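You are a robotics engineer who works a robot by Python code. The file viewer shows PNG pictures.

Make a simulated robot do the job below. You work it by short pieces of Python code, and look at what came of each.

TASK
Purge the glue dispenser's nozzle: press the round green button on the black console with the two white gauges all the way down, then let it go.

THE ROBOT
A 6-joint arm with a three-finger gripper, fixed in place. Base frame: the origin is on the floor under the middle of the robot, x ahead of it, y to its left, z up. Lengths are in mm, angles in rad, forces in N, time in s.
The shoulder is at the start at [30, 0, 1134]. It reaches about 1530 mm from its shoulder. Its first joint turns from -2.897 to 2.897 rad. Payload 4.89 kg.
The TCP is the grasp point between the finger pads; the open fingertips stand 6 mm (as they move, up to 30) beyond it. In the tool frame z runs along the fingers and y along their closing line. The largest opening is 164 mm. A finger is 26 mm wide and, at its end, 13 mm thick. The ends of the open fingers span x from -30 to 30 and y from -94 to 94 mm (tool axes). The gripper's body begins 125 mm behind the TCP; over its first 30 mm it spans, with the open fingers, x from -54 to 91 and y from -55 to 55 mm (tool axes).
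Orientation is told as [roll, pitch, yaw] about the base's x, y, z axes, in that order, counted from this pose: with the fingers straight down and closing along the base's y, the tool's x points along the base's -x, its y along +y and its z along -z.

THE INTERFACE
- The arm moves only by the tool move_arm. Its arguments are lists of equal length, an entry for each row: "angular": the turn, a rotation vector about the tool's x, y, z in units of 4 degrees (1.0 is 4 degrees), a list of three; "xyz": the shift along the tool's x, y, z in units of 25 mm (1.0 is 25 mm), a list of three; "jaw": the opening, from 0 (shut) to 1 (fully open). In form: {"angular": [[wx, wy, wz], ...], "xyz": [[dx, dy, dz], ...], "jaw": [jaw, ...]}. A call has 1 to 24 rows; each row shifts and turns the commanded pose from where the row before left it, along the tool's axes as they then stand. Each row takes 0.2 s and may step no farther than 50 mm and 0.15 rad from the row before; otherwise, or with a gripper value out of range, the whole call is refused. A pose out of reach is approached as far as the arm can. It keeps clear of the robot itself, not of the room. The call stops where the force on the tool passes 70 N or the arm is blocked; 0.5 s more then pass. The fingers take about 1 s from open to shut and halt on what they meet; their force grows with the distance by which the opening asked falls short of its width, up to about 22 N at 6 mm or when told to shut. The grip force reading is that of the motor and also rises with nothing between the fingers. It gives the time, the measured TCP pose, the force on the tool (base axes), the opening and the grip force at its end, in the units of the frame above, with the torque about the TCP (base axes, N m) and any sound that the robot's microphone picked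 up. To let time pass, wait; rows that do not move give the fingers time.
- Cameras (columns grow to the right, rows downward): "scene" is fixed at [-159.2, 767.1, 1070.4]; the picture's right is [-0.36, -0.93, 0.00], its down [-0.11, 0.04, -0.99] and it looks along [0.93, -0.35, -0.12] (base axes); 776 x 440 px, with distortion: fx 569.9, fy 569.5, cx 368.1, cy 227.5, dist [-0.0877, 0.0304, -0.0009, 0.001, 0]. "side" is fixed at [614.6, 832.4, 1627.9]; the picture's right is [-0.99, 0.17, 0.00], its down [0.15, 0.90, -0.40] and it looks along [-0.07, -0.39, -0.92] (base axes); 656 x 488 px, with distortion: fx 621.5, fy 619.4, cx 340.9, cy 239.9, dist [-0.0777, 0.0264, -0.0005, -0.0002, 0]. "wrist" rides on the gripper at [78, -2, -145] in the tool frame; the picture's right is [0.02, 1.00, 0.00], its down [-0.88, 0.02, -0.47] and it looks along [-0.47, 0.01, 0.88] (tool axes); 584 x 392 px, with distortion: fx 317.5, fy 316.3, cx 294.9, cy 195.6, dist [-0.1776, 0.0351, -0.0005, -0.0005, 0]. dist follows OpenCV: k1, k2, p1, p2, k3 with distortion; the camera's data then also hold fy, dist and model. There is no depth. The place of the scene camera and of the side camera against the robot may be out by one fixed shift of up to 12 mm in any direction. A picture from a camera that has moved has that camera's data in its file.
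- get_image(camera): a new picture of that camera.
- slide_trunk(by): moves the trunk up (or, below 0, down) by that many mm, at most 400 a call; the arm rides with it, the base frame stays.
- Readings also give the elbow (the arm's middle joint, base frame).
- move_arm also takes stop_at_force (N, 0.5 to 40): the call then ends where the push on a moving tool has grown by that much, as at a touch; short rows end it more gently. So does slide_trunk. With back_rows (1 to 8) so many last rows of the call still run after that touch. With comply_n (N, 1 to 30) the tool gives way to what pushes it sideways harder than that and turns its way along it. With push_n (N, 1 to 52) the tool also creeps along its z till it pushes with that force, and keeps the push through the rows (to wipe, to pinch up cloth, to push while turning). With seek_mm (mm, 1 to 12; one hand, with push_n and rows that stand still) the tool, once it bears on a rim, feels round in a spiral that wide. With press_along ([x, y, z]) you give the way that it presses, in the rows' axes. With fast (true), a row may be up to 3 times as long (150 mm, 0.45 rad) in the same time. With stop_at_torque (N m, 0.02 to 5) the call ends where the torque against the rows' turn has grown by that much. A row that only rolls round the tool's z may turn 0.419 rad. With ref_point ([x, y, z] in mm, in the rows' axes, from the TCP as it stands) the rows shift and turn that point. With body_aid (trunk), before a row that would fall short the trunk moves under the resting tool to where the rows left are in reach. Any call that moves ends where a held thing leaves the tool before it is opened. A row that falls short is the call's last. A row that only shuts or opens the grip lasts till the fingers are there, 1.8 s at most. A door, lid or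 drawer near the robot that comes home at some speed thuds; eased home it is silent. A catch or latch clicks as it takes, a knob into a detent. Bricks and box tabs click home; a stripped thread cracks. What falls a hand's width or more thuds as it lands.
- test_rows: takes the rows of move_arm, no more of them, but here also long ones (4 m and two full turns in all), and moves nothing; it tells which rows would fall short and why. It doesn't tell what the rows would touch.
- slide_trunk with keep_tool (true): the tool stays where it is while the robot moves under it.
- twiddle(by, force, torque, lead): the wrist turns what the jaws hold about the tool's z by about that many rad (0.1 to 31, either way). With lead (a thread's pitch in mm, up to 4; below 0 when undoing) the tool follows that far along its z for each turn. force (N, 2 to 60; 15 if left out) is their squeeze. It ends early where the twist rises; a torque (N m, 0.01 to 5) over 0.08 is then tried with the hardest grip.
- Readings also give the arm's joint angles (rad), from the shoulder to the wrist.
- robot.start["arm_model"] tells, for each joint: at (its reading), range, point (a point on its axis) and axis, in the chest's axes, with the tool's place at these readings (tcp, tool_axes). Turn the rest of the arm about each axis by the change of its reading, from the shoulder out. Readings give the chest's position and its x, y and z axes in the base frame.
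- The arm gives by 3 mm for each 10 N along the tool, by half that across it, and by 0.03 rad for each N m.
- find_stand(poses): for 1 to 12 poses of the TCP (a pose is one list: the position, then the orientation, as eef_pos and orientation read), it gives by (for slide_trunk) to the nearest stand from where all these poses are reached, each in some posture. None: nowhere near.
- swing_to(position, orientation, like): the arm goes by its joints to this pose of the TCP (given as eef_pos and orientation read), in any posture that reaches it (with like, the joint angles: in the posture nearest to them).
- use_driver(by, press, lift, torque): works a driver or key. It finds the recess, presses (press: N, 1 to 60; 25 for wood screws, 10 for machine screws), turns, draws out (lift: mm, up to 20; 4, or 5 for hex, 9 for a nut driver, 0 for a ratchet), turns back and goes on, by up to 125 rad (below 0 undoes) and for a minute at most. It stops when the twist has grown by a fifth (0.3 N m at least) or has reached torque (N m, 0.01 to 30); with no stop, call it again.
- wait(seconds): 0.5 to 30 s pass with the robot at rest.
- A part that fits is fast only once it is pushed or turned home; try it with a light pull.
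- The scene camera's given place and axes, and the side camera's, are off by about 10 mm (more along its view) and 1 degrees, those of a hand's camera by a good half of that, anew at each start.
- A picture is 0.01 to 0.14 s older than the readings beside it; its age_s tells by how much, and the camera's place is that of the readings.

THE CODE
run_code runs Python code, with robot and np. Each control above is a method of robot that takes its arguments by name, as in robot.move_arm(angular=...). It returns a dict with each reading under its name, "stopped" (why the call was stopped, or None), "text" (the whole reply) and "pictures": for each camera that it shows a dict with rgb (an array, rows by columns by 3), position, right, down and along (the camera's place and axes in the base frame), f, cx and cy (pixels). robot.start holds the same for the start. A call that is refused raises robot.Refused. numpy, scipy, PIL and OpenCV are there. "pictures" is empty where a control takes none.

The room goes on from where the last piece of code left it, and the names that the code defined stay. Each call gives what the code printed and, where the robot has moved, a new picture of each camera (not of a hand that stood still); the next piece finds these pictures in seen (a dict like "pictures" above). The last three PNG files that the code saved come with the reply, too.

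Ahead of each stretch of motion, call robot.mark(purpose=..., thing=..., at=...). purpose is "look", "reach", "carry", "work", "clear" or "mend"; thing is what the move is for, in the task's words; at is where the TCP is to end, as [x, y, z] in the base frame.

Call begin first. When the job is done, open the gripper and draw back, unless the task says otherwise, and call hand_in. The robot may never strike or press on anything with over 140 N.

Request:
begin()

```text
The code runs in /workdir/runs/start0.
time_s: 0.0
eef_pos: [296.8, 462.0, 1047.4]
orientation: [0.0, 0.0, 0.002]
ft_force: [-0.4, -0.4, 0.4]
torque: [-0.02, 0.03, 0.01]
finger_gap: 163.7
finger_force: 0.2
joint angles: [-1.047, 0.07, 0.0, 2.34, 0.0, 1.571, 1.047]
elbow: [52.6, 35.3, 1724.2]
trunk travel left (down, up): [-181.0, 209.0]
chest position: [0.7, 0.4, 1134.8]
chest axes: [[1.0, 0.0004, 0.0], [-0.0004, 1.0, 0.0], [0.0, 0.0, 1.0]]
at 0 s; pictures: scene, wrist, side
```

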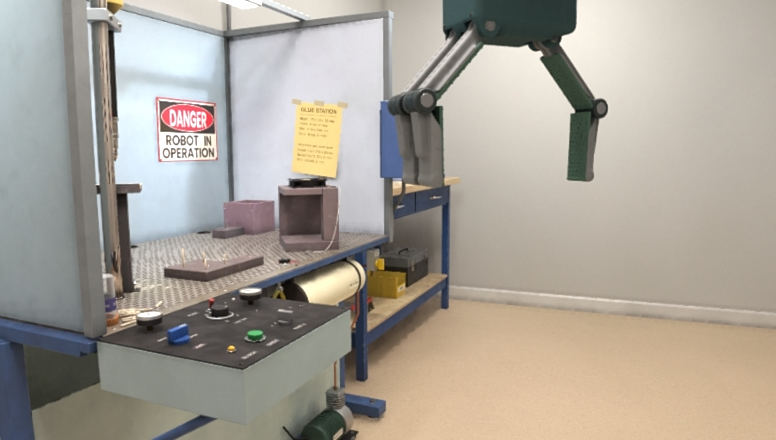

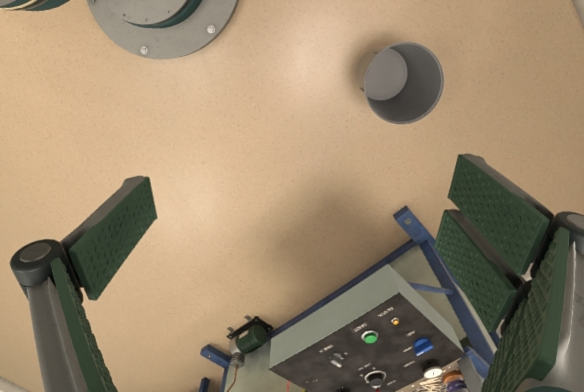

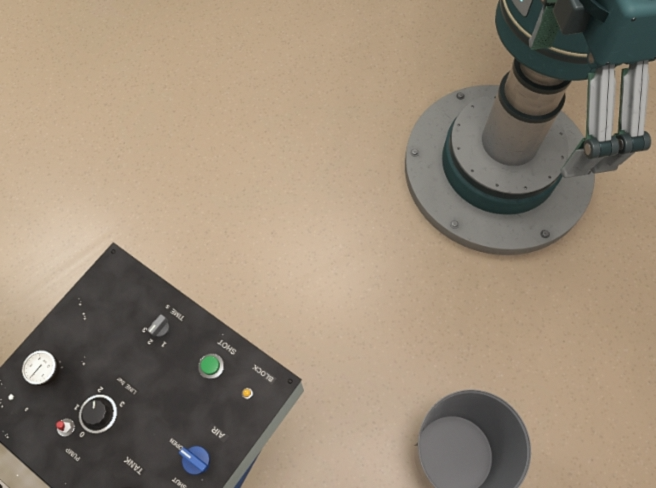

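```python
import cv2
from PIL import Image
S=robot.start
print({k:v for k,v in S.items() if k not in('pictures',)})
P=S['pictures']
for k,v in P.items():
    print(k,{a:b for a,b in v.items() if a!='rgb'})
def crop(p,box,s,name):
    im=Image.fromarray(np.asarray(p['rgb']).astype(np.uint8)).crop(box)
    im.resize((im.width*s,im.height*s),Image.BICUBIC).save(name)
crop(P['scene'],(280,90,360,190),9,'a.png')
crop(P['scene'],(90,270,370,430),4,'b.png')
crop(P['side'],(0,230,320,488),4,'c.png')
```

```text
{'stopped': None, 'text': 'time_s: 0.0\neef_pos: [296.8, 462.0, 1047.4]\norientation: [0.0, 0.0, 0.002]\nft_force: [-0.4, -0.4, 0.4]\ntorque: [-0.02, 0.03, 0.01]\nfinger_gap: 163.7\nfinger_force: 0.2\njoint angles: [-1.047, 0.07, 0.0, 2.34, 0.0, 1.571, 1.047]\nelbow: [52.6, 35.3, 1724.2]\ntrunk travel left (down, up): [-181.0, 209.0]\nchest position: [0.7, 0.4, 1134.8]\nchest axes: [[1.0, 0.0004, 0.0], [-0.0004, 1.0, 0.0], [0.0, 0.0, 1.0]]', 'time_s': 0.0, 'eef_pos': [296.8, 462.0, 1047.4], 'orientation': [0.0, 0.0, 0.002], 'ft_force': [-0.4, -0.4, 0.4], 'torque': [-0.02, 0.03, 0.01], 'finger_gap': 163.7, 'finger_force': 0.2, 'joint angles': [-1.047, 0.07, 0.0, 2.34, 0.0, 1.571, 1.047], 'elbow': [52.6, 35.3, 1724.2], 'trunk travel left (down, up)': [-181.0, 209.0], 'chest position': [0.7, 0.4, 1134.8], 'chest axes': [[1.0, 0.0004, 0.0], [-0.0004, 1.0, 0.0], [0.0, 0.0, 1.0]], 'arm_model': {'at': [-1.04702, 0.06999, 0.0, 2.34118, 0.0, 1.5708, 1.04667], 'range': [[-2.86234, 2.86234], [-0.90757, 1.46608], [0.0, 0.0], [0.48869, 2.9147], [-2.86234, 2.86234], [-2.00713, 2.00713], [-3.00197, 3.00197]], 'point': [[30.0, 0.0, -178.0], [30.0, 0.0, 0.0], [36.2, 10.8, 177.4], [50.7, 35.9, 591.3], [247.1, 376.0, 210.3], [297.1, 462.6, 210.3], [297.1, 462.6, 145.3]], 'axis': [[0.0, 0.0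, -1.0], [0.0, 0.0, 0.0], [0.0, 0.0, 0.0], [0.0, 0.0, 0.0], [0.5001, 0.866, 0.0], [-0.866, 0.5001, 0.0], [0.0001, 0.0, -1.0]], 'slides': [False, False, False, False, False, False, False], 'tcp': [297.2, 462.6, -86.7], 'tool_axes': [[-1.0, -0.0004, -0.0001], [-0.0004, 1.0, 0.0], [0.0001, 0.0, -1.0]]}}
scene {'position': array([-159.2,  767.1, 1070.4]), 'right': array([-0.3559, -0.9345,  0.    ]), 'down': array([-0.1133,  0.0432, -0.9926]), 'along': array([ 0.9276, -0.3533, -0.1212]), 'f': 569.9, 'cx': 368.1, 'cy': 227.5, 'fy': 569.5, 'dist': array([-0.0877,  0.0304, -0.0009,  0.001 ,  0.    ]), 'model': 'radial', 'age_s': 0.031}
wrist {'position': array([ 218.8,  461. , 1192.2]), 'right': array([-2.170e-02,  9.997e-01, -5.000e-04]), 'down': array([0.8811, 0.0193, 0.4727]), 'along': array([ 0.4725,  0.0098, -0.8813]), 'f': 317.5, 'cx': 294.9, 'cy': 195.6, 'fy': 316.3, 'dist': array([-0.1776,  0.0351, -0.0005, -0.0005,  0.    ]), 'model': 'radial', 'age_s': 0.05}
side {'position': array([ 614.6,  832.4, 1627.9]), 'right': array([-0.9863,  0.1651,  0.    ]), 'down': array([ 0.1513,  0.9042, -0.3994]), 'along': array([-0.0659, -0.3939, -0.9168]), 'f': 621.5, 'cx': 340.9, 'cy': 239.9, 'fy': 619.4, 'dist': array([-0.0777,  0.0264, -0.0005, -0.0002,  0.    ]), 'model': 'radial', 'age_s': 0.032}
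at 0 s; pictures: a.png, b.png, c.png
```

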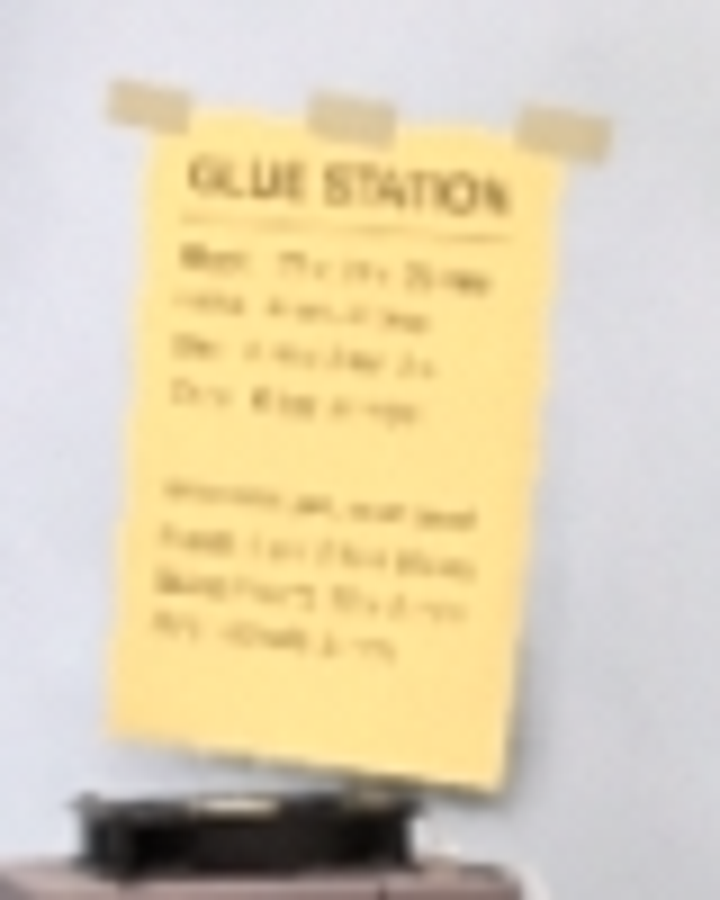

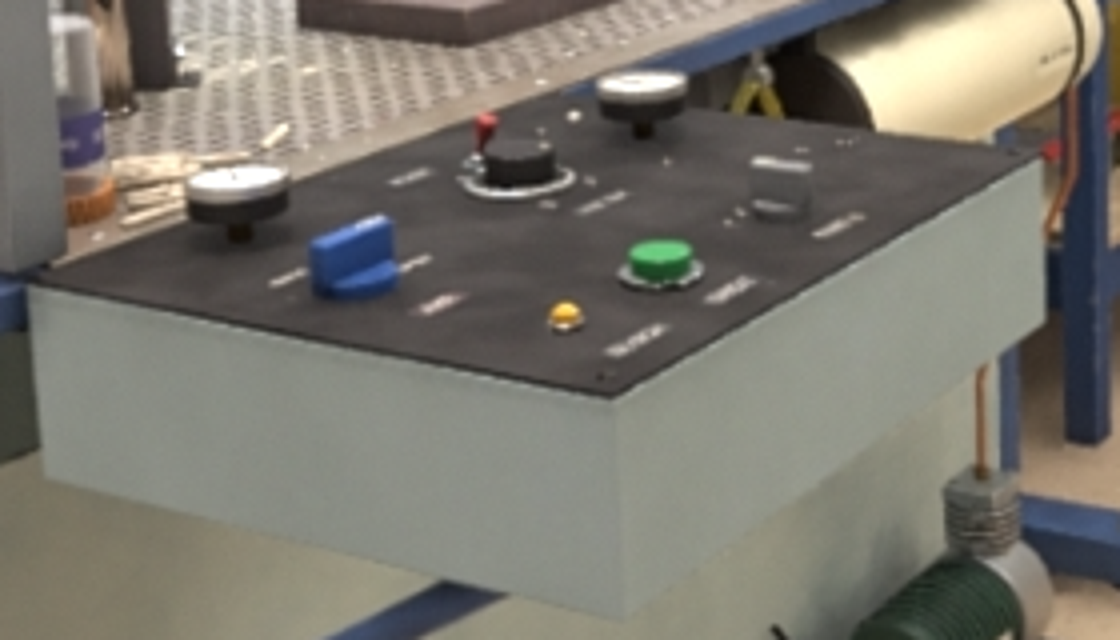

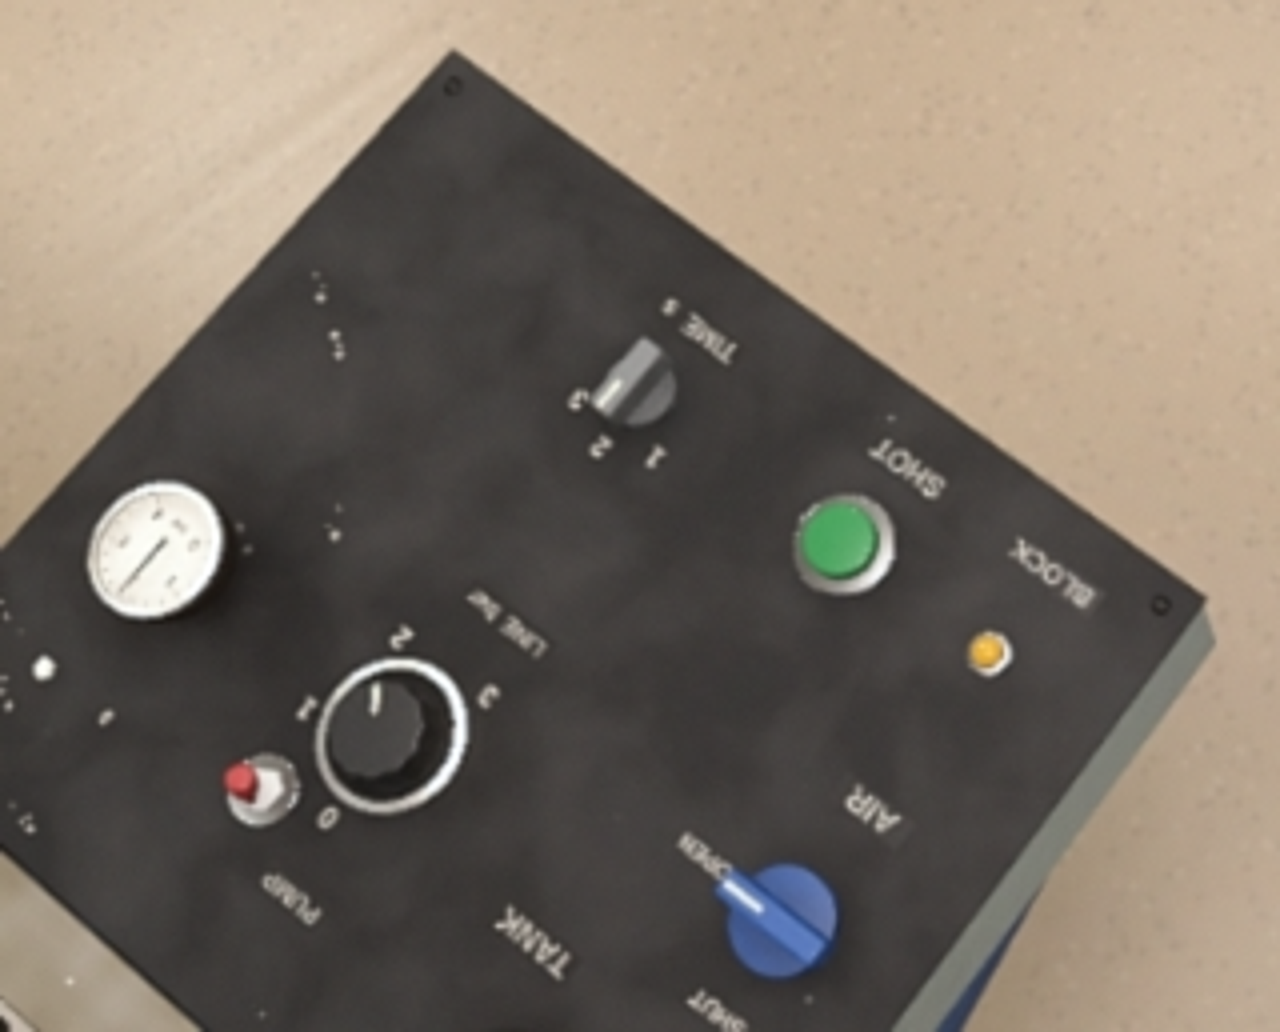

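```python
def ray(p,uv):
    K=np.array([[p['f'],0,p['cx']],[0,p['fy'],p['cy']],[0,0,1]])
    x=cv2.undistortPointsIter(np.array([[uv]],float),K,np.array(p['dist'],float),None,None,(3,100,1e-9))[0,0]
    d=x[0]*np.array(p['right'])+x[1]*np.array(p['down'])+np.array(p['along'])
    return np.array(p['position'],float),d/np.linalg.norm(d)
def proj(p,X):
    K=np.array([[p['f'],0,p['cx']],[0,p['fy'],p['cy']],[0,0,1]])
    R=np.array([p['right'],p['down'],p['along']])
    c=R@(np.array(X,float)-p['position'])
    return cv2.projectPoints(c[None],np.zeros(3),np.zeros(3),K,np.array(p['dist'],float))[0][0,0]
def tri(rs):
    A=sum(np.eye(3)-np.outer(d,d) for o,d in rs); b=sum((np.eye(3)-np.outer(d,d))@o for o,d in rs)
    X=np.linalg.solve(A,b)
    return X,[round(float(np.linalg.norm(np.cross(X-o,d))),1) for o,d in rs]
def green(p,box):
    a=np.asarray(p['rgb']).astype(float)
    m=(a[...,1]>a[...,0]+35)&(a[...,1]>a[...,2]+20)&(a[...,1]>110)
    mm=np.zeros_like(m); mm[box[1]:box[3],box[0]:box[2]]=True
    ys,xs=np.nonzero(m&mm); return xs.mean(),ys.mean(),len(xs),xs.min(),xs.max(),ys.min(),ys.max()
print(green(P['scene'],(240,320,275,350)),green(P['side'],(190,345,230,385)),green(P['wrist'],(355,325,385,350)))
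crop(P['wrist'],(260,250,480,392),5,'a.png')
pts={'btn':dict(scene=(255,333),side=(209.3,364.6),wrist=(370.3,337.6)),
'cornerA':dict(scene=(244,369),side=(301,380),wrist=(399,291.5)),
'cornerB':dict(scene=(351,308.5),side=(113,242),wrist=(270,369)),
'amber':dict(scene=(231,348),side=(246.3,392.5),wrist=(395,321.5))}
for n,q in pts.items():
    print(n,tri([ray(P[c],q[c]) for c in q]))
    for a,b in(('scene','side'),('scene','wrist'),('side','wrist')):
        print('  ',a,b,tri([ray(P[a],q[a]),ray(P[b],q[b])]))
```

```text
(np.float64(254.75324675324674), np.float64(332.4935064935065), 77, np.int64(247), np.int64(262), np.int64(330), np.int64(335)) (np.float64(209.21509433962265), np.float64(364.4188679245283), 265, np.int64(200), np.int64(218), np.int64(356), np.int64(373)) (np.float64(370.27777777777777), np.float64(338.875), 72, np.int64(365), np.int64(376), np.int64(336), np.int64(342))
btn (array([761.89085126, 623.02174219, 784.2865857 ]), [5.6, 1.7, 4.2])
   scene side (array([763.04423804, 620.6329159 , 780.70492631]), [3.0, 3.0])
   scene wrist (array([756.3715068 , 621.99275484, 787.06314558]), [4.6, 4.6])
   side wrist (array([761.7648826 , 625.76448149, 787.62167062]), [0.4, 0.4])
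cornerA (array([641.50559529, 660.95470139, 770.52748044]), [6.6, 2.0, 5.1])
   scene side (array([641.82275615, 658.54173176, 766.20425566]), [3.5, 3.5])
   scene wrist (array([638.29722104, 659.55059228, 772.6836847 ]), [5.7, 5.7])
   side wrist (array([641.71897403, 663.92991269, 775.09021234]), [0.0, 0.0])
cornerB (array([892.03240297, 411.90657534, 774.71487218]), [8.5, 1.4, 7.5])
   scene side (array([894.87716611, 405.86377248, 768.99476223]), [3.5, 3.5])
   scene wrist (array([879.75805879, 414.0237437 , 779.84654494]), [7.6, 7.6])
   side wrist (array([890.59545885, 417.37590345, 780.7735072 ]), [1.8, 1.8])
amber (array([717.38165271, 667.87896234, 778.76090932]), [5.4, 1.6, 4.6])
   scene side (array([717.60097074, 666.06749589, 774.68031251]), [2.6, 2.6])
   scene wrist (array([716.53115972, 666.9540586 , 779.4671161 ]), [4.9, 4.9])
   side wrist (array([716.84564174, 670.0366898 , 783.66879085]), [0.4, 0.4])
at 0 s; pictures: a.png
```

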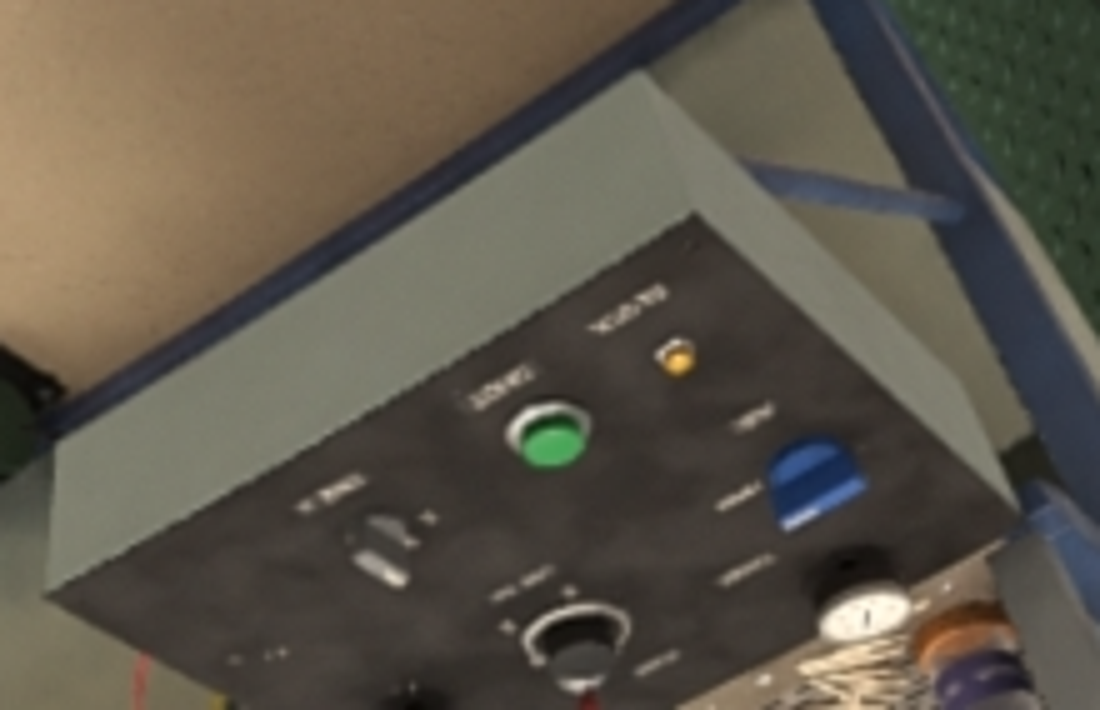

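```python
from scipy.spatial.transform import Rotation as Rot
print('back corner',tri([ray(P['scene'],(97,340.5)),ray(P['wrist'],(463,352))]))
print('line knob ring',tri([ray(P['scene'],(219,314.5)),ray(P['side'],(97.7,413.5)),ray(P['wrist'],(375,377.5))]))
print('gauge',tri([ray(P['scene'],(250,289.5)),ray(P['side'],(38.5,367))]))
R0=np.diag([-1.,1,-1])
def Rtool(o): return Rot.from_euler('xyz',o).as_matrix()@R0
def rows(st,way,jaw):
    R=Rtool(st['orientation']); p=np.array(st['eef_pos'],float); out=[]
    for w in way:
        out.append((R.T@(np.array(w)-p)/25).tolist()); p=np.array(w,float)
    return dict(angular=[[0,0,0]]*len(out),xyz=out,jaw=[float(j) for j in jaw])
p0=np.array(S['eef_pos']); hov=np.array([761.,623.,872.])
c1=p0+np.array([200,69,-25.]); c2=hov+np.array([-50,-17,80.])
u=np.linspace(0,1,400)[:,None]
B=(1-u)**3*p0+3*u*(1-u)**2*c1+3*u*u*(1-u)*c2+u**3*hov
L=np.r_[0,np.cumsum(np.linalg.norm(np.diff(B,axis=0),axis=1))]
v=np.array([.25,.55,.85,1,1,1,1,1,1,1,.95,.8,.6,.4,.2]); s=np.cumsum(v)/v.sum()*L[-1]
way=np.stack([np.interp(s,L,B[:,i]) for i in range(3)],1)
jaw=np.clip(1-np.arange(1,len(way)+1)/9,0,1)
A=rows(S,way,jaw)
print(L[-1],np.round(np.linalg.norm(A['xyz'],axis=1)*25,1))
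print(robot.test_rows(**A)['text'])
```

```text
back corner (array([860.1435729 , 873.69927394, 767.67386511]), [3.2, 3.2])
line knob ring (array([920.0261495 , 663.89248882, 780.12488241]), [5.9, 2.8, 5.6])
gauge (array([990.55444648, 592.14438944, 802.4208044 ]), [3.9, 3.9])
531.4725175478142 [11.5 25.2 38.9 45.8 45.8 45.8 45.8 45.8 45.8 45.8 43.5 36.6 27.5 18.3
  9.2]
every row is in reach
at 0 s; pictures: scene, wrist, side
```

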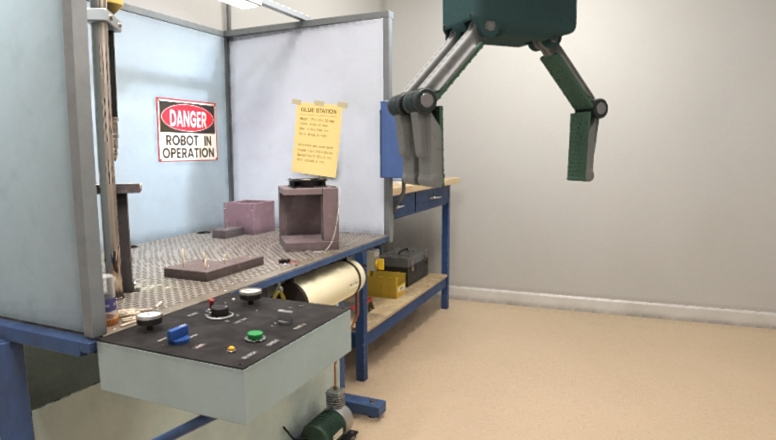

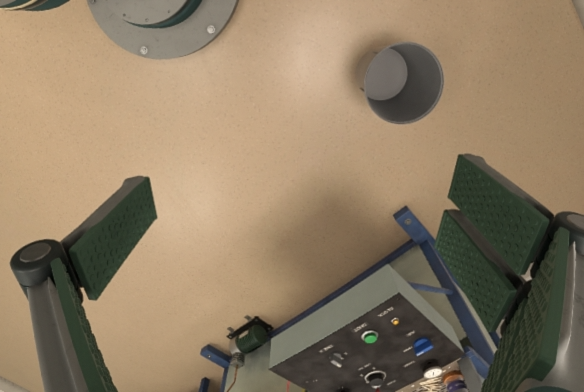

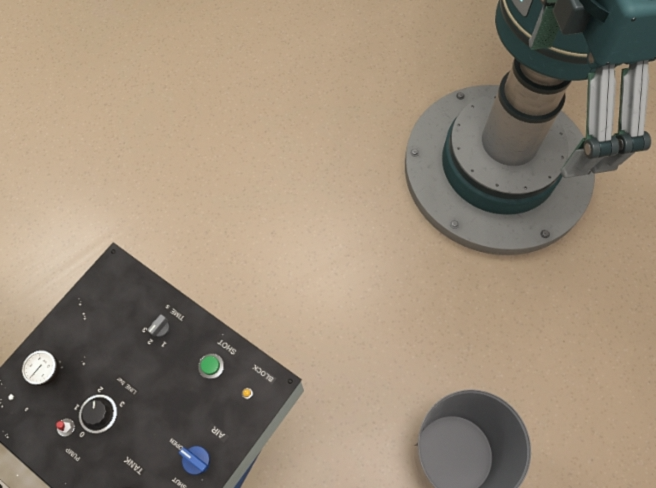

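```python
robot.mark(purpose="reach",thing="round green button on the black console",at=hov.tolist())
r=robot.move_arm(**A)
print(r['text'])
```

```text
time_s: 3.5
eef_pos: [761.2, 622.8, 871.6]
orientation: [-0.001, 0.002, 0.003]
ft_force: [0.1, 0.2, -0.4]
torque: [0.02, -0.01, -0.03]
finger_gap: 0.0
finger_force: 17.5
joint angles: [-0.705, 0.852, 0.0, 2.278, 0.0, 1.574, 0.703]
elbow: [370.3, 291.2, 1523.2]
joints allow a turn about the tool's z of: [2.269, -3.665]
trunk travel left (down, up): [-181.0, 209.0]
chest position: [0.7, 0.4, 1134.8]
chest axes: [[1.0, 0.0, 0.0], [0.0, 1.0, 0.0], [0.0, 0.0, 1.0]]
at 3 s; pictures: scene, wrist, side
```

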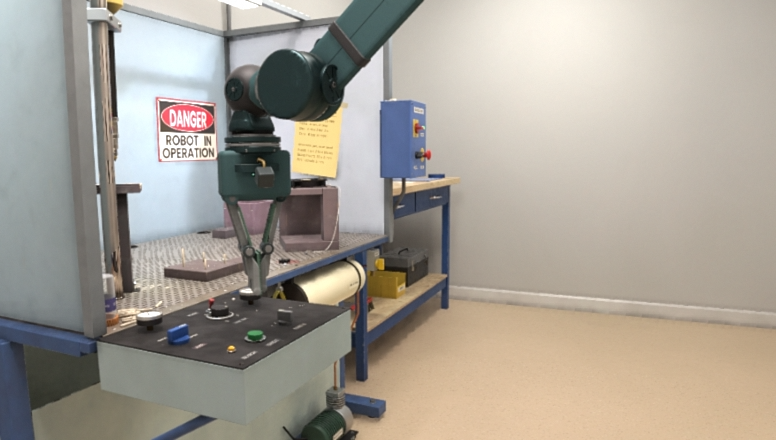

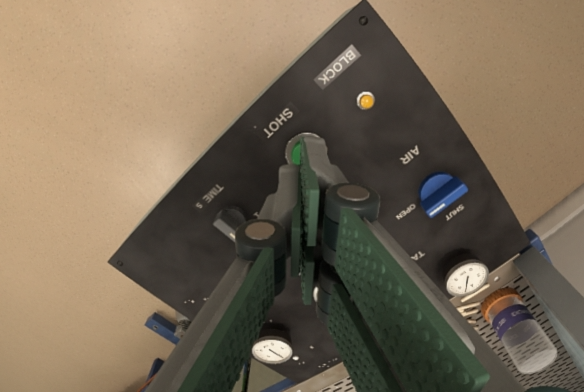

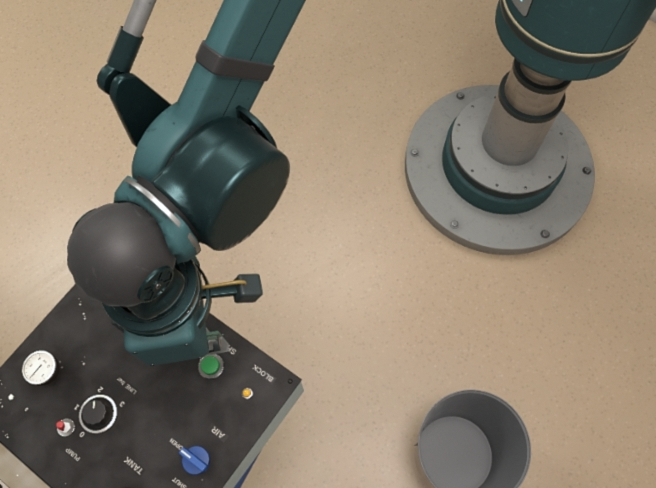

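```python
Q=seen
print({a:b for a,b in Q['wrist'].items() if a!='rgb'})
tcp=np.array(r['eef_pos'])
for c in Q:
    print(c,[np.round(proj(Q[c],tcp-[0,0,d]),1) for d in (0,20,30,87)])
crop(Q['wrist'],(260,80,390,200),8,'a.png')
crop(Q['scene'],(205,240,305,360),8,'b.png')
crop(Q['side'],(170,310,270,410),9,'c.png')
```

```text
{'position': array([ 682.6,  620.6, 1015.8]), 'right': array([-0.0245,  0.9997, -0.0022]), 'down': array([0.8817, 0.0226, 0.4712]), 'along': array([ 0.4711,  0.0096, -0.882 ]), 'f': 317.5, 'cx': 294.9, 'cy': 195.6, 'fy': 316.3, 'dist': array([-0.1776,  0.0351, -0.0005, -0.0005,  0.    ]), 'model': 'radial', 'age_s': 0.029}
scene [array([250.5, 280.4]), array([250.8, 292.3]), array([251. , 298.3]), array([252.1, 331.7])]
wrist [array([296. , 198.3]), array([296. , 181.7]), array([296. , 174.5]), array([295.9, 143.9])]
side [array([196.5, 348.1]), array([199.9, 351.8]), array([201.5, 353.6]), array([210.1, 363.1])]
at 3 s; pictures: a.png, b.png, c.png
```

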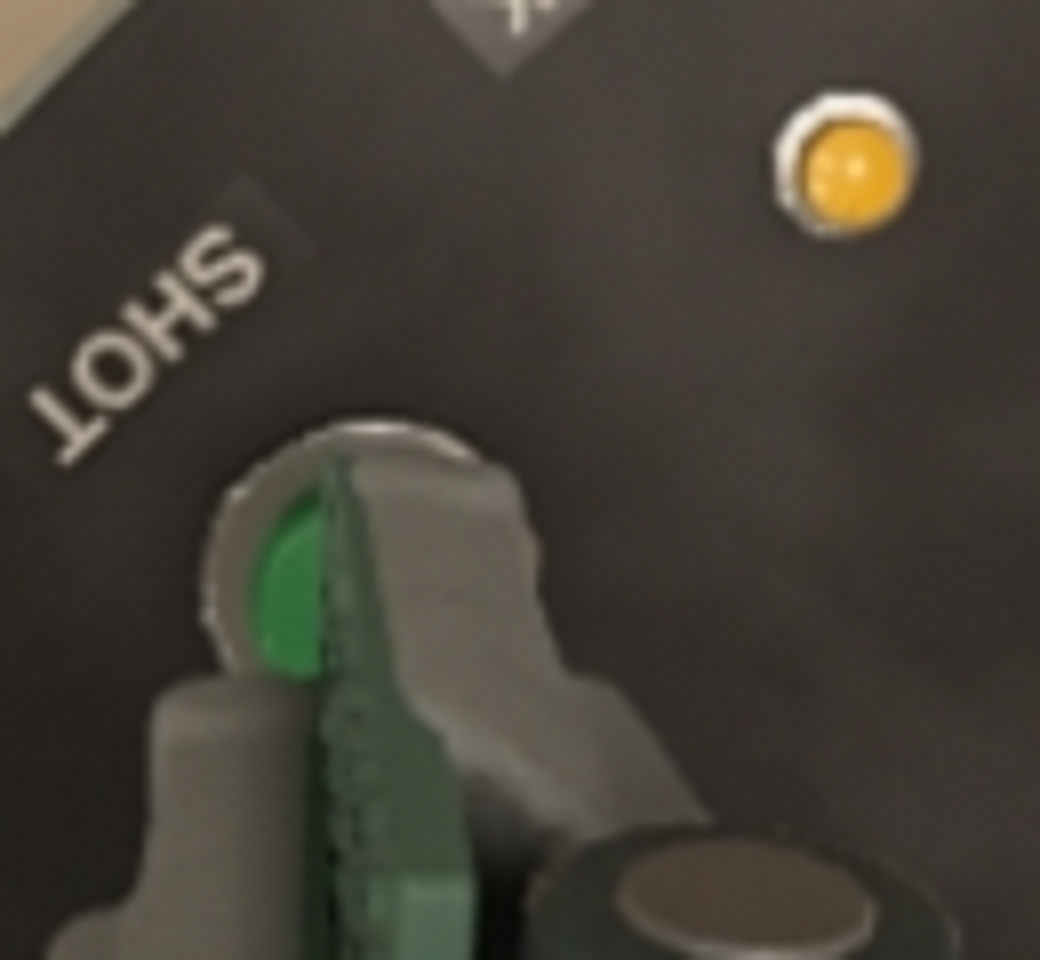

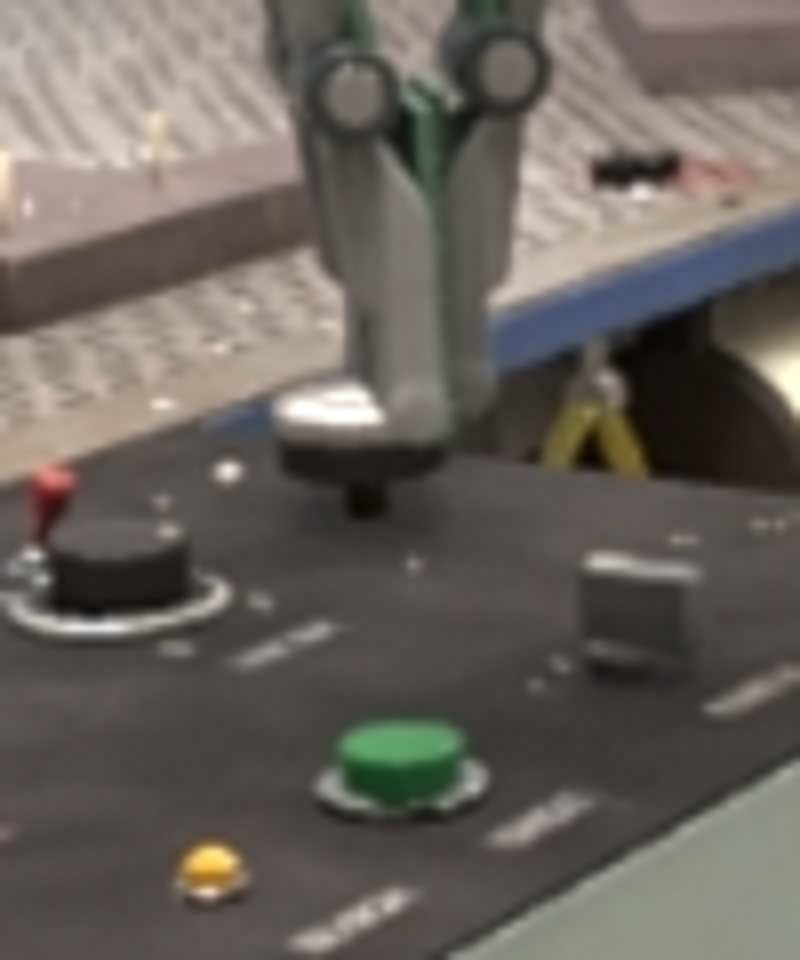

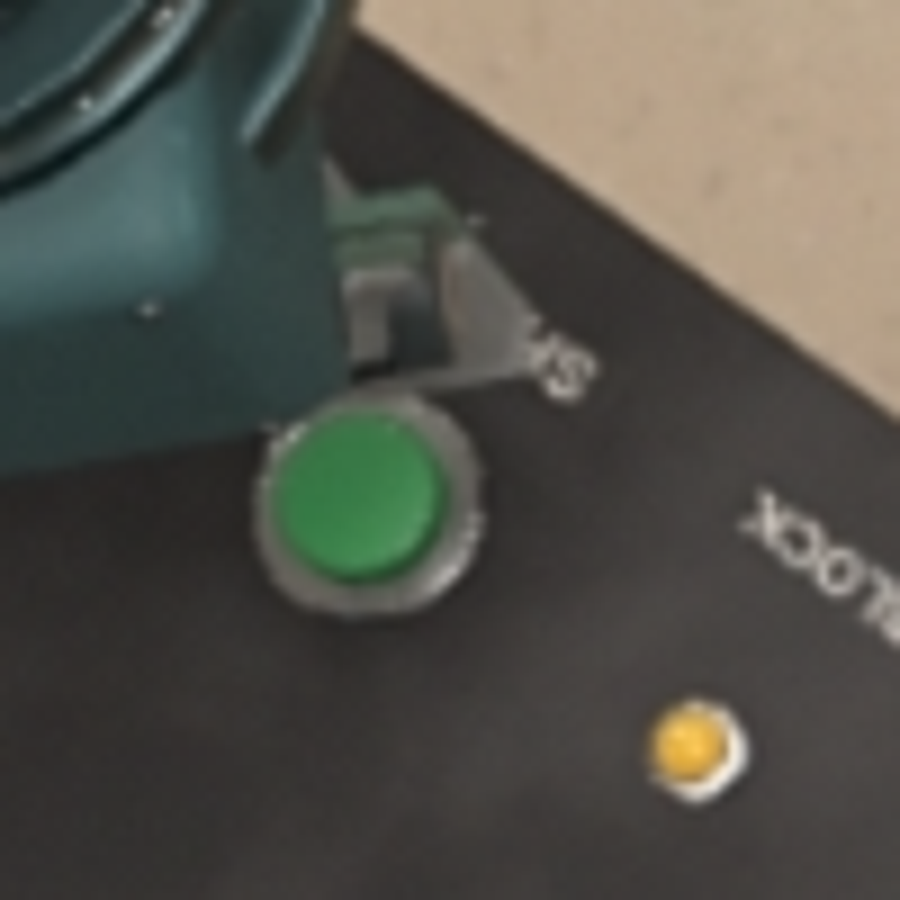

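```python
from scipy.optimize import least_squares
views={'sc':(P['scene'],'scene',None),'sd':(P['side'],'side',None),'w0':(P['wrist'],'wrist',S),'w1':(Q['wrist'],'wrist',r)}
obs={'btn':dict(sc=(254.8,332.3),sd=(209.2,364.4),w0=(370.3,338.9)),
'bez':dict(sc=(254.9,337.3),sd=(210.5,365.4),w0=(369.3,335.6),w1=(306.0,151.6)),
'amb':dict(sc=(231.1,349.3),sd=(247.1,392.9),w0=(394.5,320.5),w1=(365.2,100.0)),
'cA':dict(sc=(243.5,369),sd=(301.3,379),w0=(398.6,291.7)),
'cB':dict(sc=(351,308.5),sd=(113,242),w0=(269,368.5),w1=(107.5,262)),
'sA':dict(sd=(289.8,380.8),w1=(363.3,20.3),sc=(240,363.7),w0=(398,298.6)),
'g':dict(sc=(250,289.8),sd=(38.5,367),w1=(271.5,350.5))}
X0={n:tri([ray(views[v][0],uv) for v,uv in o.items()])[0] for n,o in obs.items()}
fing=[('w1',r,(30,0,None),(301.4,136.8)),('w1',r,(30,13,None),(323.5,137.6)),('w1',r,(13,-13,None),(279.3,164.5)),('w1',r,(13,0,None),(299.5,164.5)),
('sd',r,(30,13,None),(229.5,350.6)),('sc',r,(30,0,None),(260.8,295.1)),('sc',r,(30,13,None),(253,295.1)),('sc',r,(13,-13,None),(266.6,293)),
('w0',S,(13,-82,6),(149,177)),('w0',S,(-13,-82,6),(157,217)),('w0',S,(30,82,6),(459,154)),('w0',S,(4,82,6),(448,198)),('w0',S,(-4,82,6),(444,210)),('w0',S,(-30,82,6),(434,247)),
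('sc',S,(13,-82,6),(585,181)),('sc',S,(-13,-82,6),(567,180))]
names=list(obs); ci={'scene':0,'side':1,'wrist':2}
def cam(v,x):
    p,c,_=views[v]; d=x[ci[c]*6:ci[c]*6+6]; R=np.array([p['right'],p['down'],p['along']])
    R2=Rot.from_rotvec(d[3:]).as_matrix()@R; q=dict(p); q['position']=p['position']+R.T@d[:3]; q['right'],q['down'],q['along']=R2; return q
def res(x):
    C={v:cam(v,x) for v in views}; e=[]
    for i,n in enumerate(names):
        for v,uv in obs[n].items(): e+=list((proj(C[v],x[19+3*i:22+3*i])-uv)/.6)
    for v,st,t,uv in fing:
        t=np.array([t[0],t[1],x[18] if t[2] is None else t[2]])
        e+=list((proj(C[v],np.array(st['eef_pos'])+Rtool(st['orientation'])@t)-uv)/1.3)
    e+=list(x[:18]/np.array(([10]*3+[.015]*3)*2+[4]*3+[.008]*3))
    return np.array(e)
x0=np.r_[np.zeros(18),22,np.concatenate([X0[n] for n in names])]
so=least_squares(res,x0,x_scale='jac'); x=so.x
sd=np.sqrt(np.diag(np.linalg.inv(so.jac.T@so.jac)))
print(np.round(so.fun,1)); print('L',x[18],np.round(x[:18],3))
for i,n in enumerate(names): print(n,np.round(x[19+3*i:22+3*i],1),np.round(sd[19+3*i:22+3*i],1))
```

```text
[-0.2 -0.  -0.1 -0.3  0.2 -0.2  0.1 -0.   0.8  0.   0.8 -0.6 -0.4  0.7
 -0.2  0.1 -0.2 -0.6  0.8 -0.3 -0.1  0.1 -0.8  0.1  0.1 -0.4 -0.4  0.1
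 -0.3 -0.4 -0.4  0.1 -0.4  0.3  0.1 -0.6  0.   0.7  0.3 -0.1  0.8 -0.1
 -0.6  0.1  0.5  0.6  0.1 -0.4  0.5  0.4  1.  -0.2  1.8 -0.3  0.1 -0.3
  1.7  0.1 -0.7  1.7 -0.  -0.1 -0.3  0.4  0.2 -0.8 -1.5 -0.3 -1.1  0.7
 -0.9 -0.2 -0.9 -0.2 -0.4  0.1 -0.8  0.1 -0.   0.1  0.2 -0.  -0.5  0.4
 -0.2  0.5  0.4  0.2 -0.2  1.   0.1 -0.   0.1 -0.2 -0.7 -0.9 -0.1 -1.5
  0.2  0.4]
L 29.196763036330687 [-5.371e+00  3.716e+00 -2.090e+00  7.000e-03  5.000e-03  3.000e-03
 -2.447e+00  9.670e+00  1.026e+00 -0.000e+00  2.000e-03 -3.000e-03
 -2.719e+00 -3.474e+00 -4.520e-01 -1.200e-02  2.000e-03  3.000e-03]
btn [770.2 628.1 769.1] [1.1 0.8 1.7]
bez [769.3 628.1 760.6] [0.7 0.6 1.8]
amb [723.7 673.8 759.8] [0.6 0.6 1.6]
cA [647.1 666.1 754.4] [1.1 0.9 1.6]
cB [903.5 411.7 756.2] [1.6 1.3 2.1]
sA [663.4 667.4 757. ] [0.7 0.6 1.5]
g [1001.5  598.5  786.4] [2.3 0.8 2.2]
at 3 s; pictures: none, as the robot has not moved
```

```python
pre=np.array([768.5,627.7,817.])
robot.mark(purpose="reach",thing="round green button on the black console",at=pre.tolist())
p=np.array(r['eef_pos'])
way=[p+(pre-p)*np.array([a,a,b]) for a,b in((.25,.17),(.65,.5),(.92,.83),(1,1))]
r2=robot.move_arm(**rows(r,way,[0]*4))
print(r2['text'])
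Q2={c:robot.get_image(camera=c)['pictures'][c] for c in('scene','wrist','side')}
crop(Q2['wrist'],(260,100,390,220),8,'a.png')
crop(Q2['scene'],(215,290,295,360),12,'b.png')
crop(Q2['side'],(170,310,270,410),9,'c.png')
```

```text
time_s: 4.7
eef_pos: [769.0, 627.3, 817.1]
orientation: [0.001, 0.0, 0.003]
ft_force: [0.2, 0.5, -0.3]
torque: [-0.01, 0.01, 0.02]
finger_gap: 0.0
finger_force: 17.6
joint angles: [-0.703, 0.925, 0.0, 2.33, 0.0, 1.573, 0.702]
elbow: [392.4, 306.9, 1493.5]
joints allow a turn about the tool's z of: [2.269, -3.665]
trunk travel left (down, up): [-181.0, 209.0]
chest position: [0.6, 0.4, 1134.8]
chest axes: [[1.0, 0.0, 0.0001], [0.0, 1.0, 0.0], [-0.0001, 0.0, 1.0]]
at 5 s; pictures: scene, wrist, side, a.png, b.png, c.png
```

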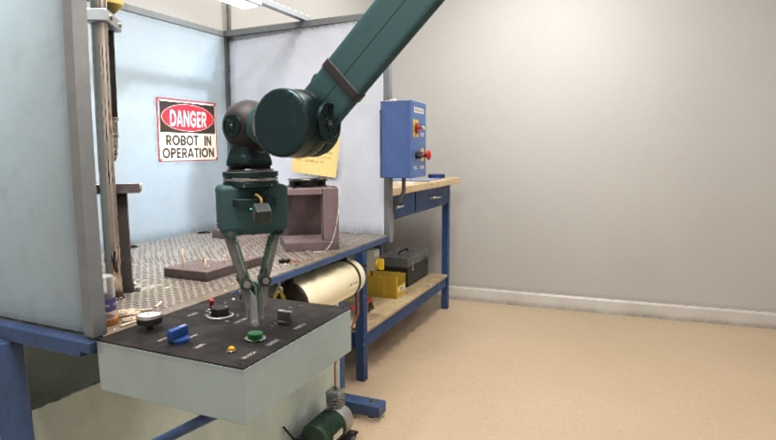

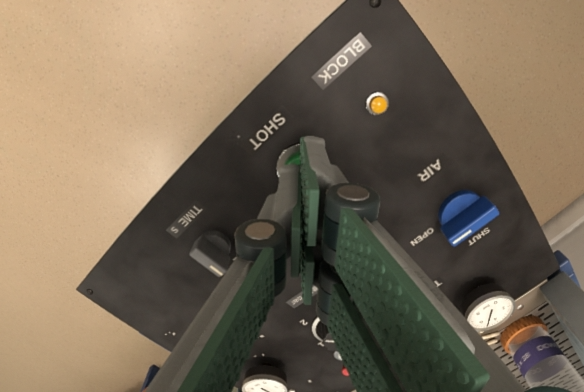

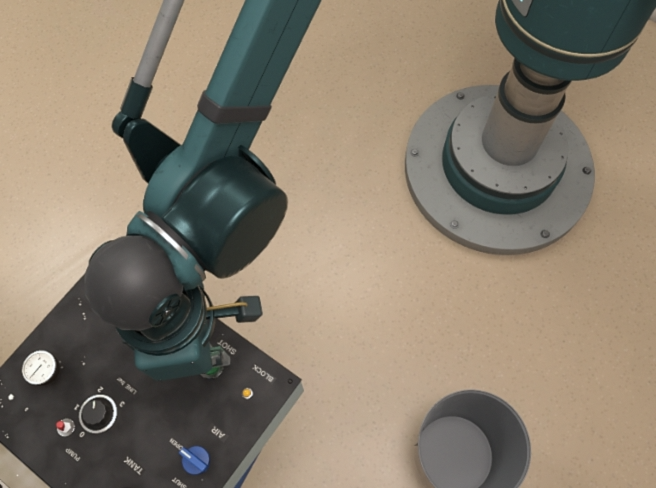

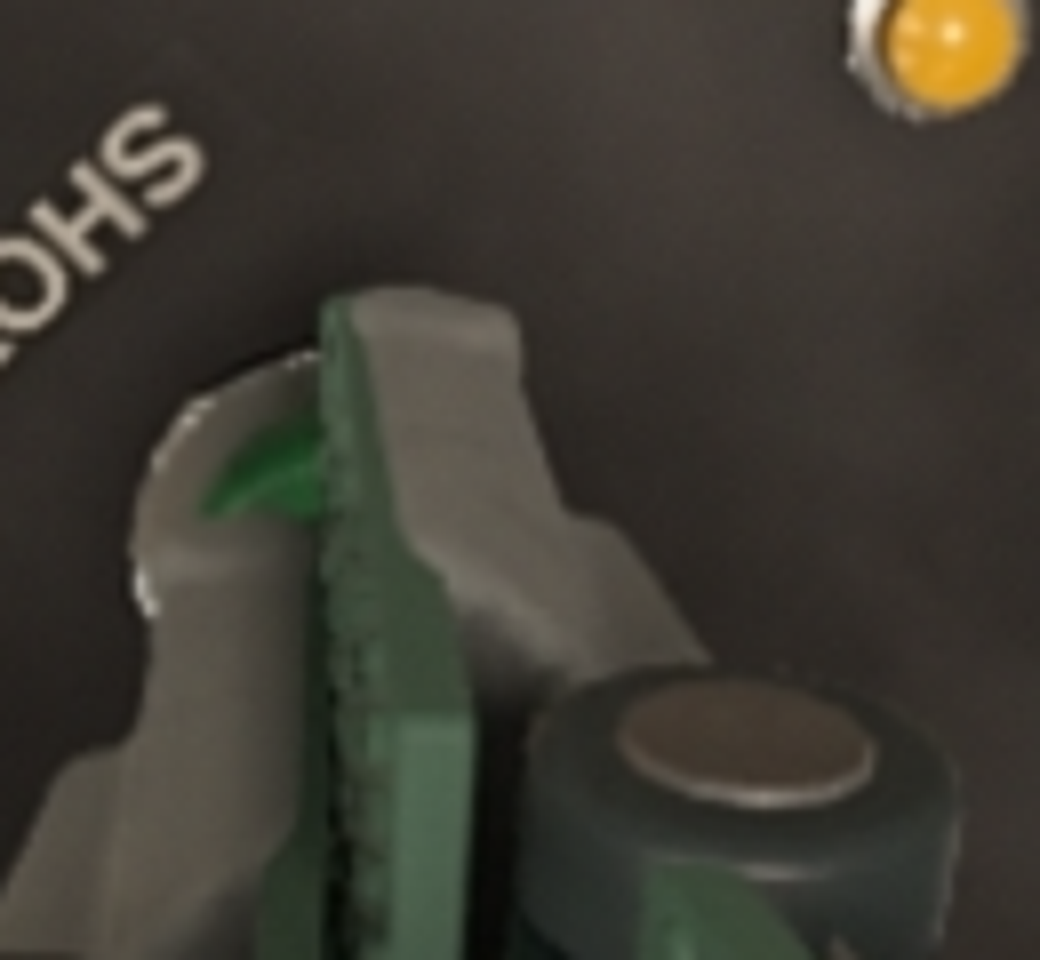

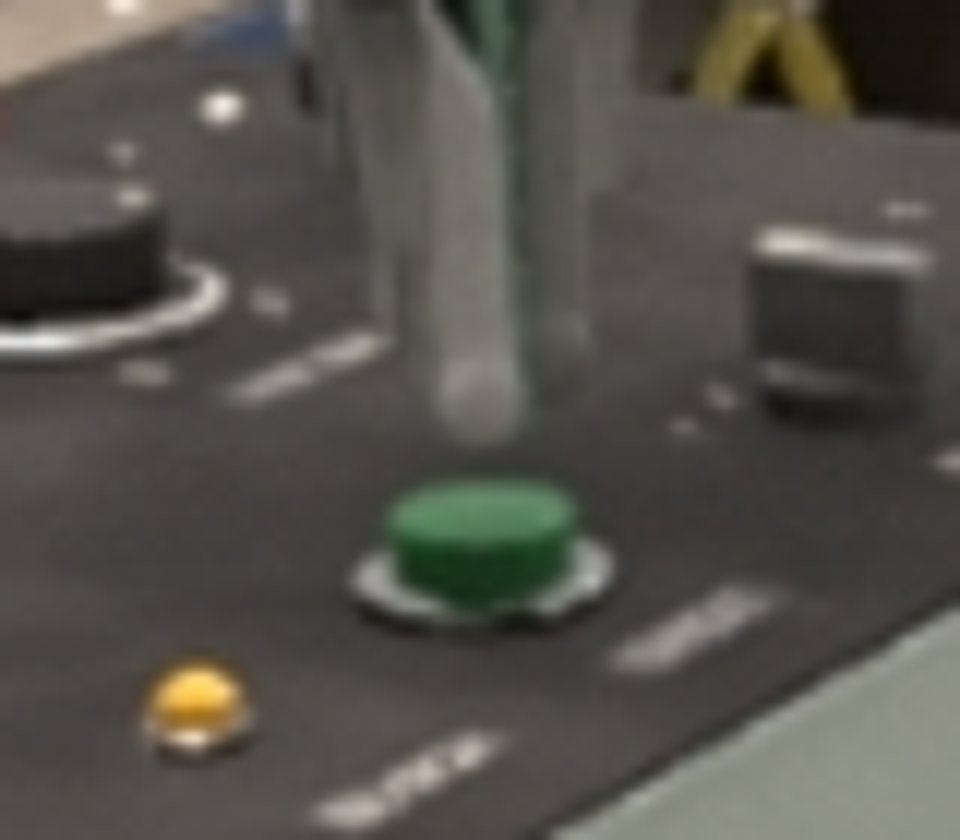

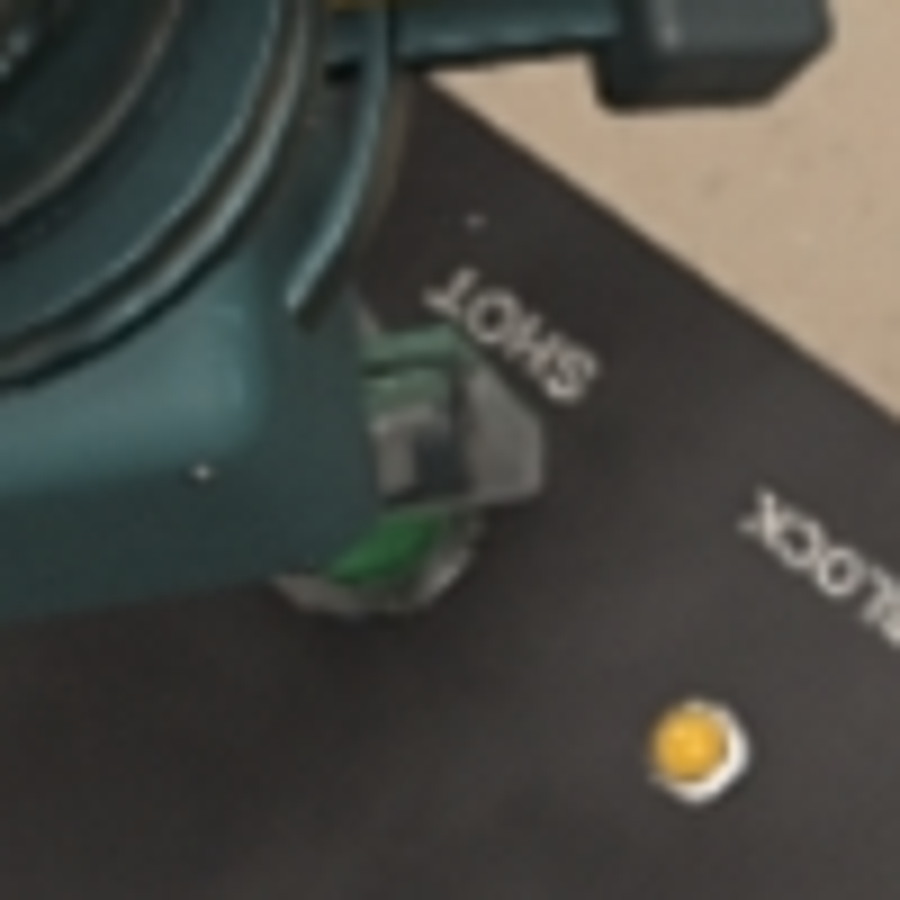

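```python
robot.mark(purpose="work",thing="round green button on the black console",at=[769,627.5,793])
st=[4,4,3]+[2]*12
r3=robot.move_arm(angular=[[0,0,0]]*len(st),xyz=[[0,0,d/25] for d in st],jaw=[0]*len(st),stop_at_force=16)
print(r3['text'])
Q3={c:robot.get_image(camera=c)['pictures'][c] for c in('scene','wrist','side')}
crop(Q3['wrist'],(260,100,390,220),8,'a.png')
crop(Q3['scene'],(215,290,295,360),12,'b.png')
```

```text
time_s: 7.9
eef_pos: [768.9, 626.4, 794.0]
orientation: [0.001, 0.001, 0.003]
ft_force: [0.3, -0.4, 2.3]
torque: [0.03, -0.04, 0.0]
finger_gap: 0.0
finger_force: 12.0
joint angles: [-0.703, 0.951, 0.0, 2.354, 0.0, 1.573, 0.702]
elbow: [399.8, 311.5, 1477.9]
joints allow a turn about the tool's z of: [2.269, -3.665]
trunk travel left (down, up): [-181.0, 209.0]
chest position: [0.6, 0.3, 1134.7]
chest axes: [[1.0, 0.0, 0.0001], [0.0, 1.0, 0.0001], [-0.0001, -0.0001, 1.0]]
heard: click
stopped in row 14: the force on the tool changed by as much as was asked; the commanded pose now lies on the row's line, as far along as the tool got
at 8 s; pictures: scene, wrist, side, a.png, b.png
```

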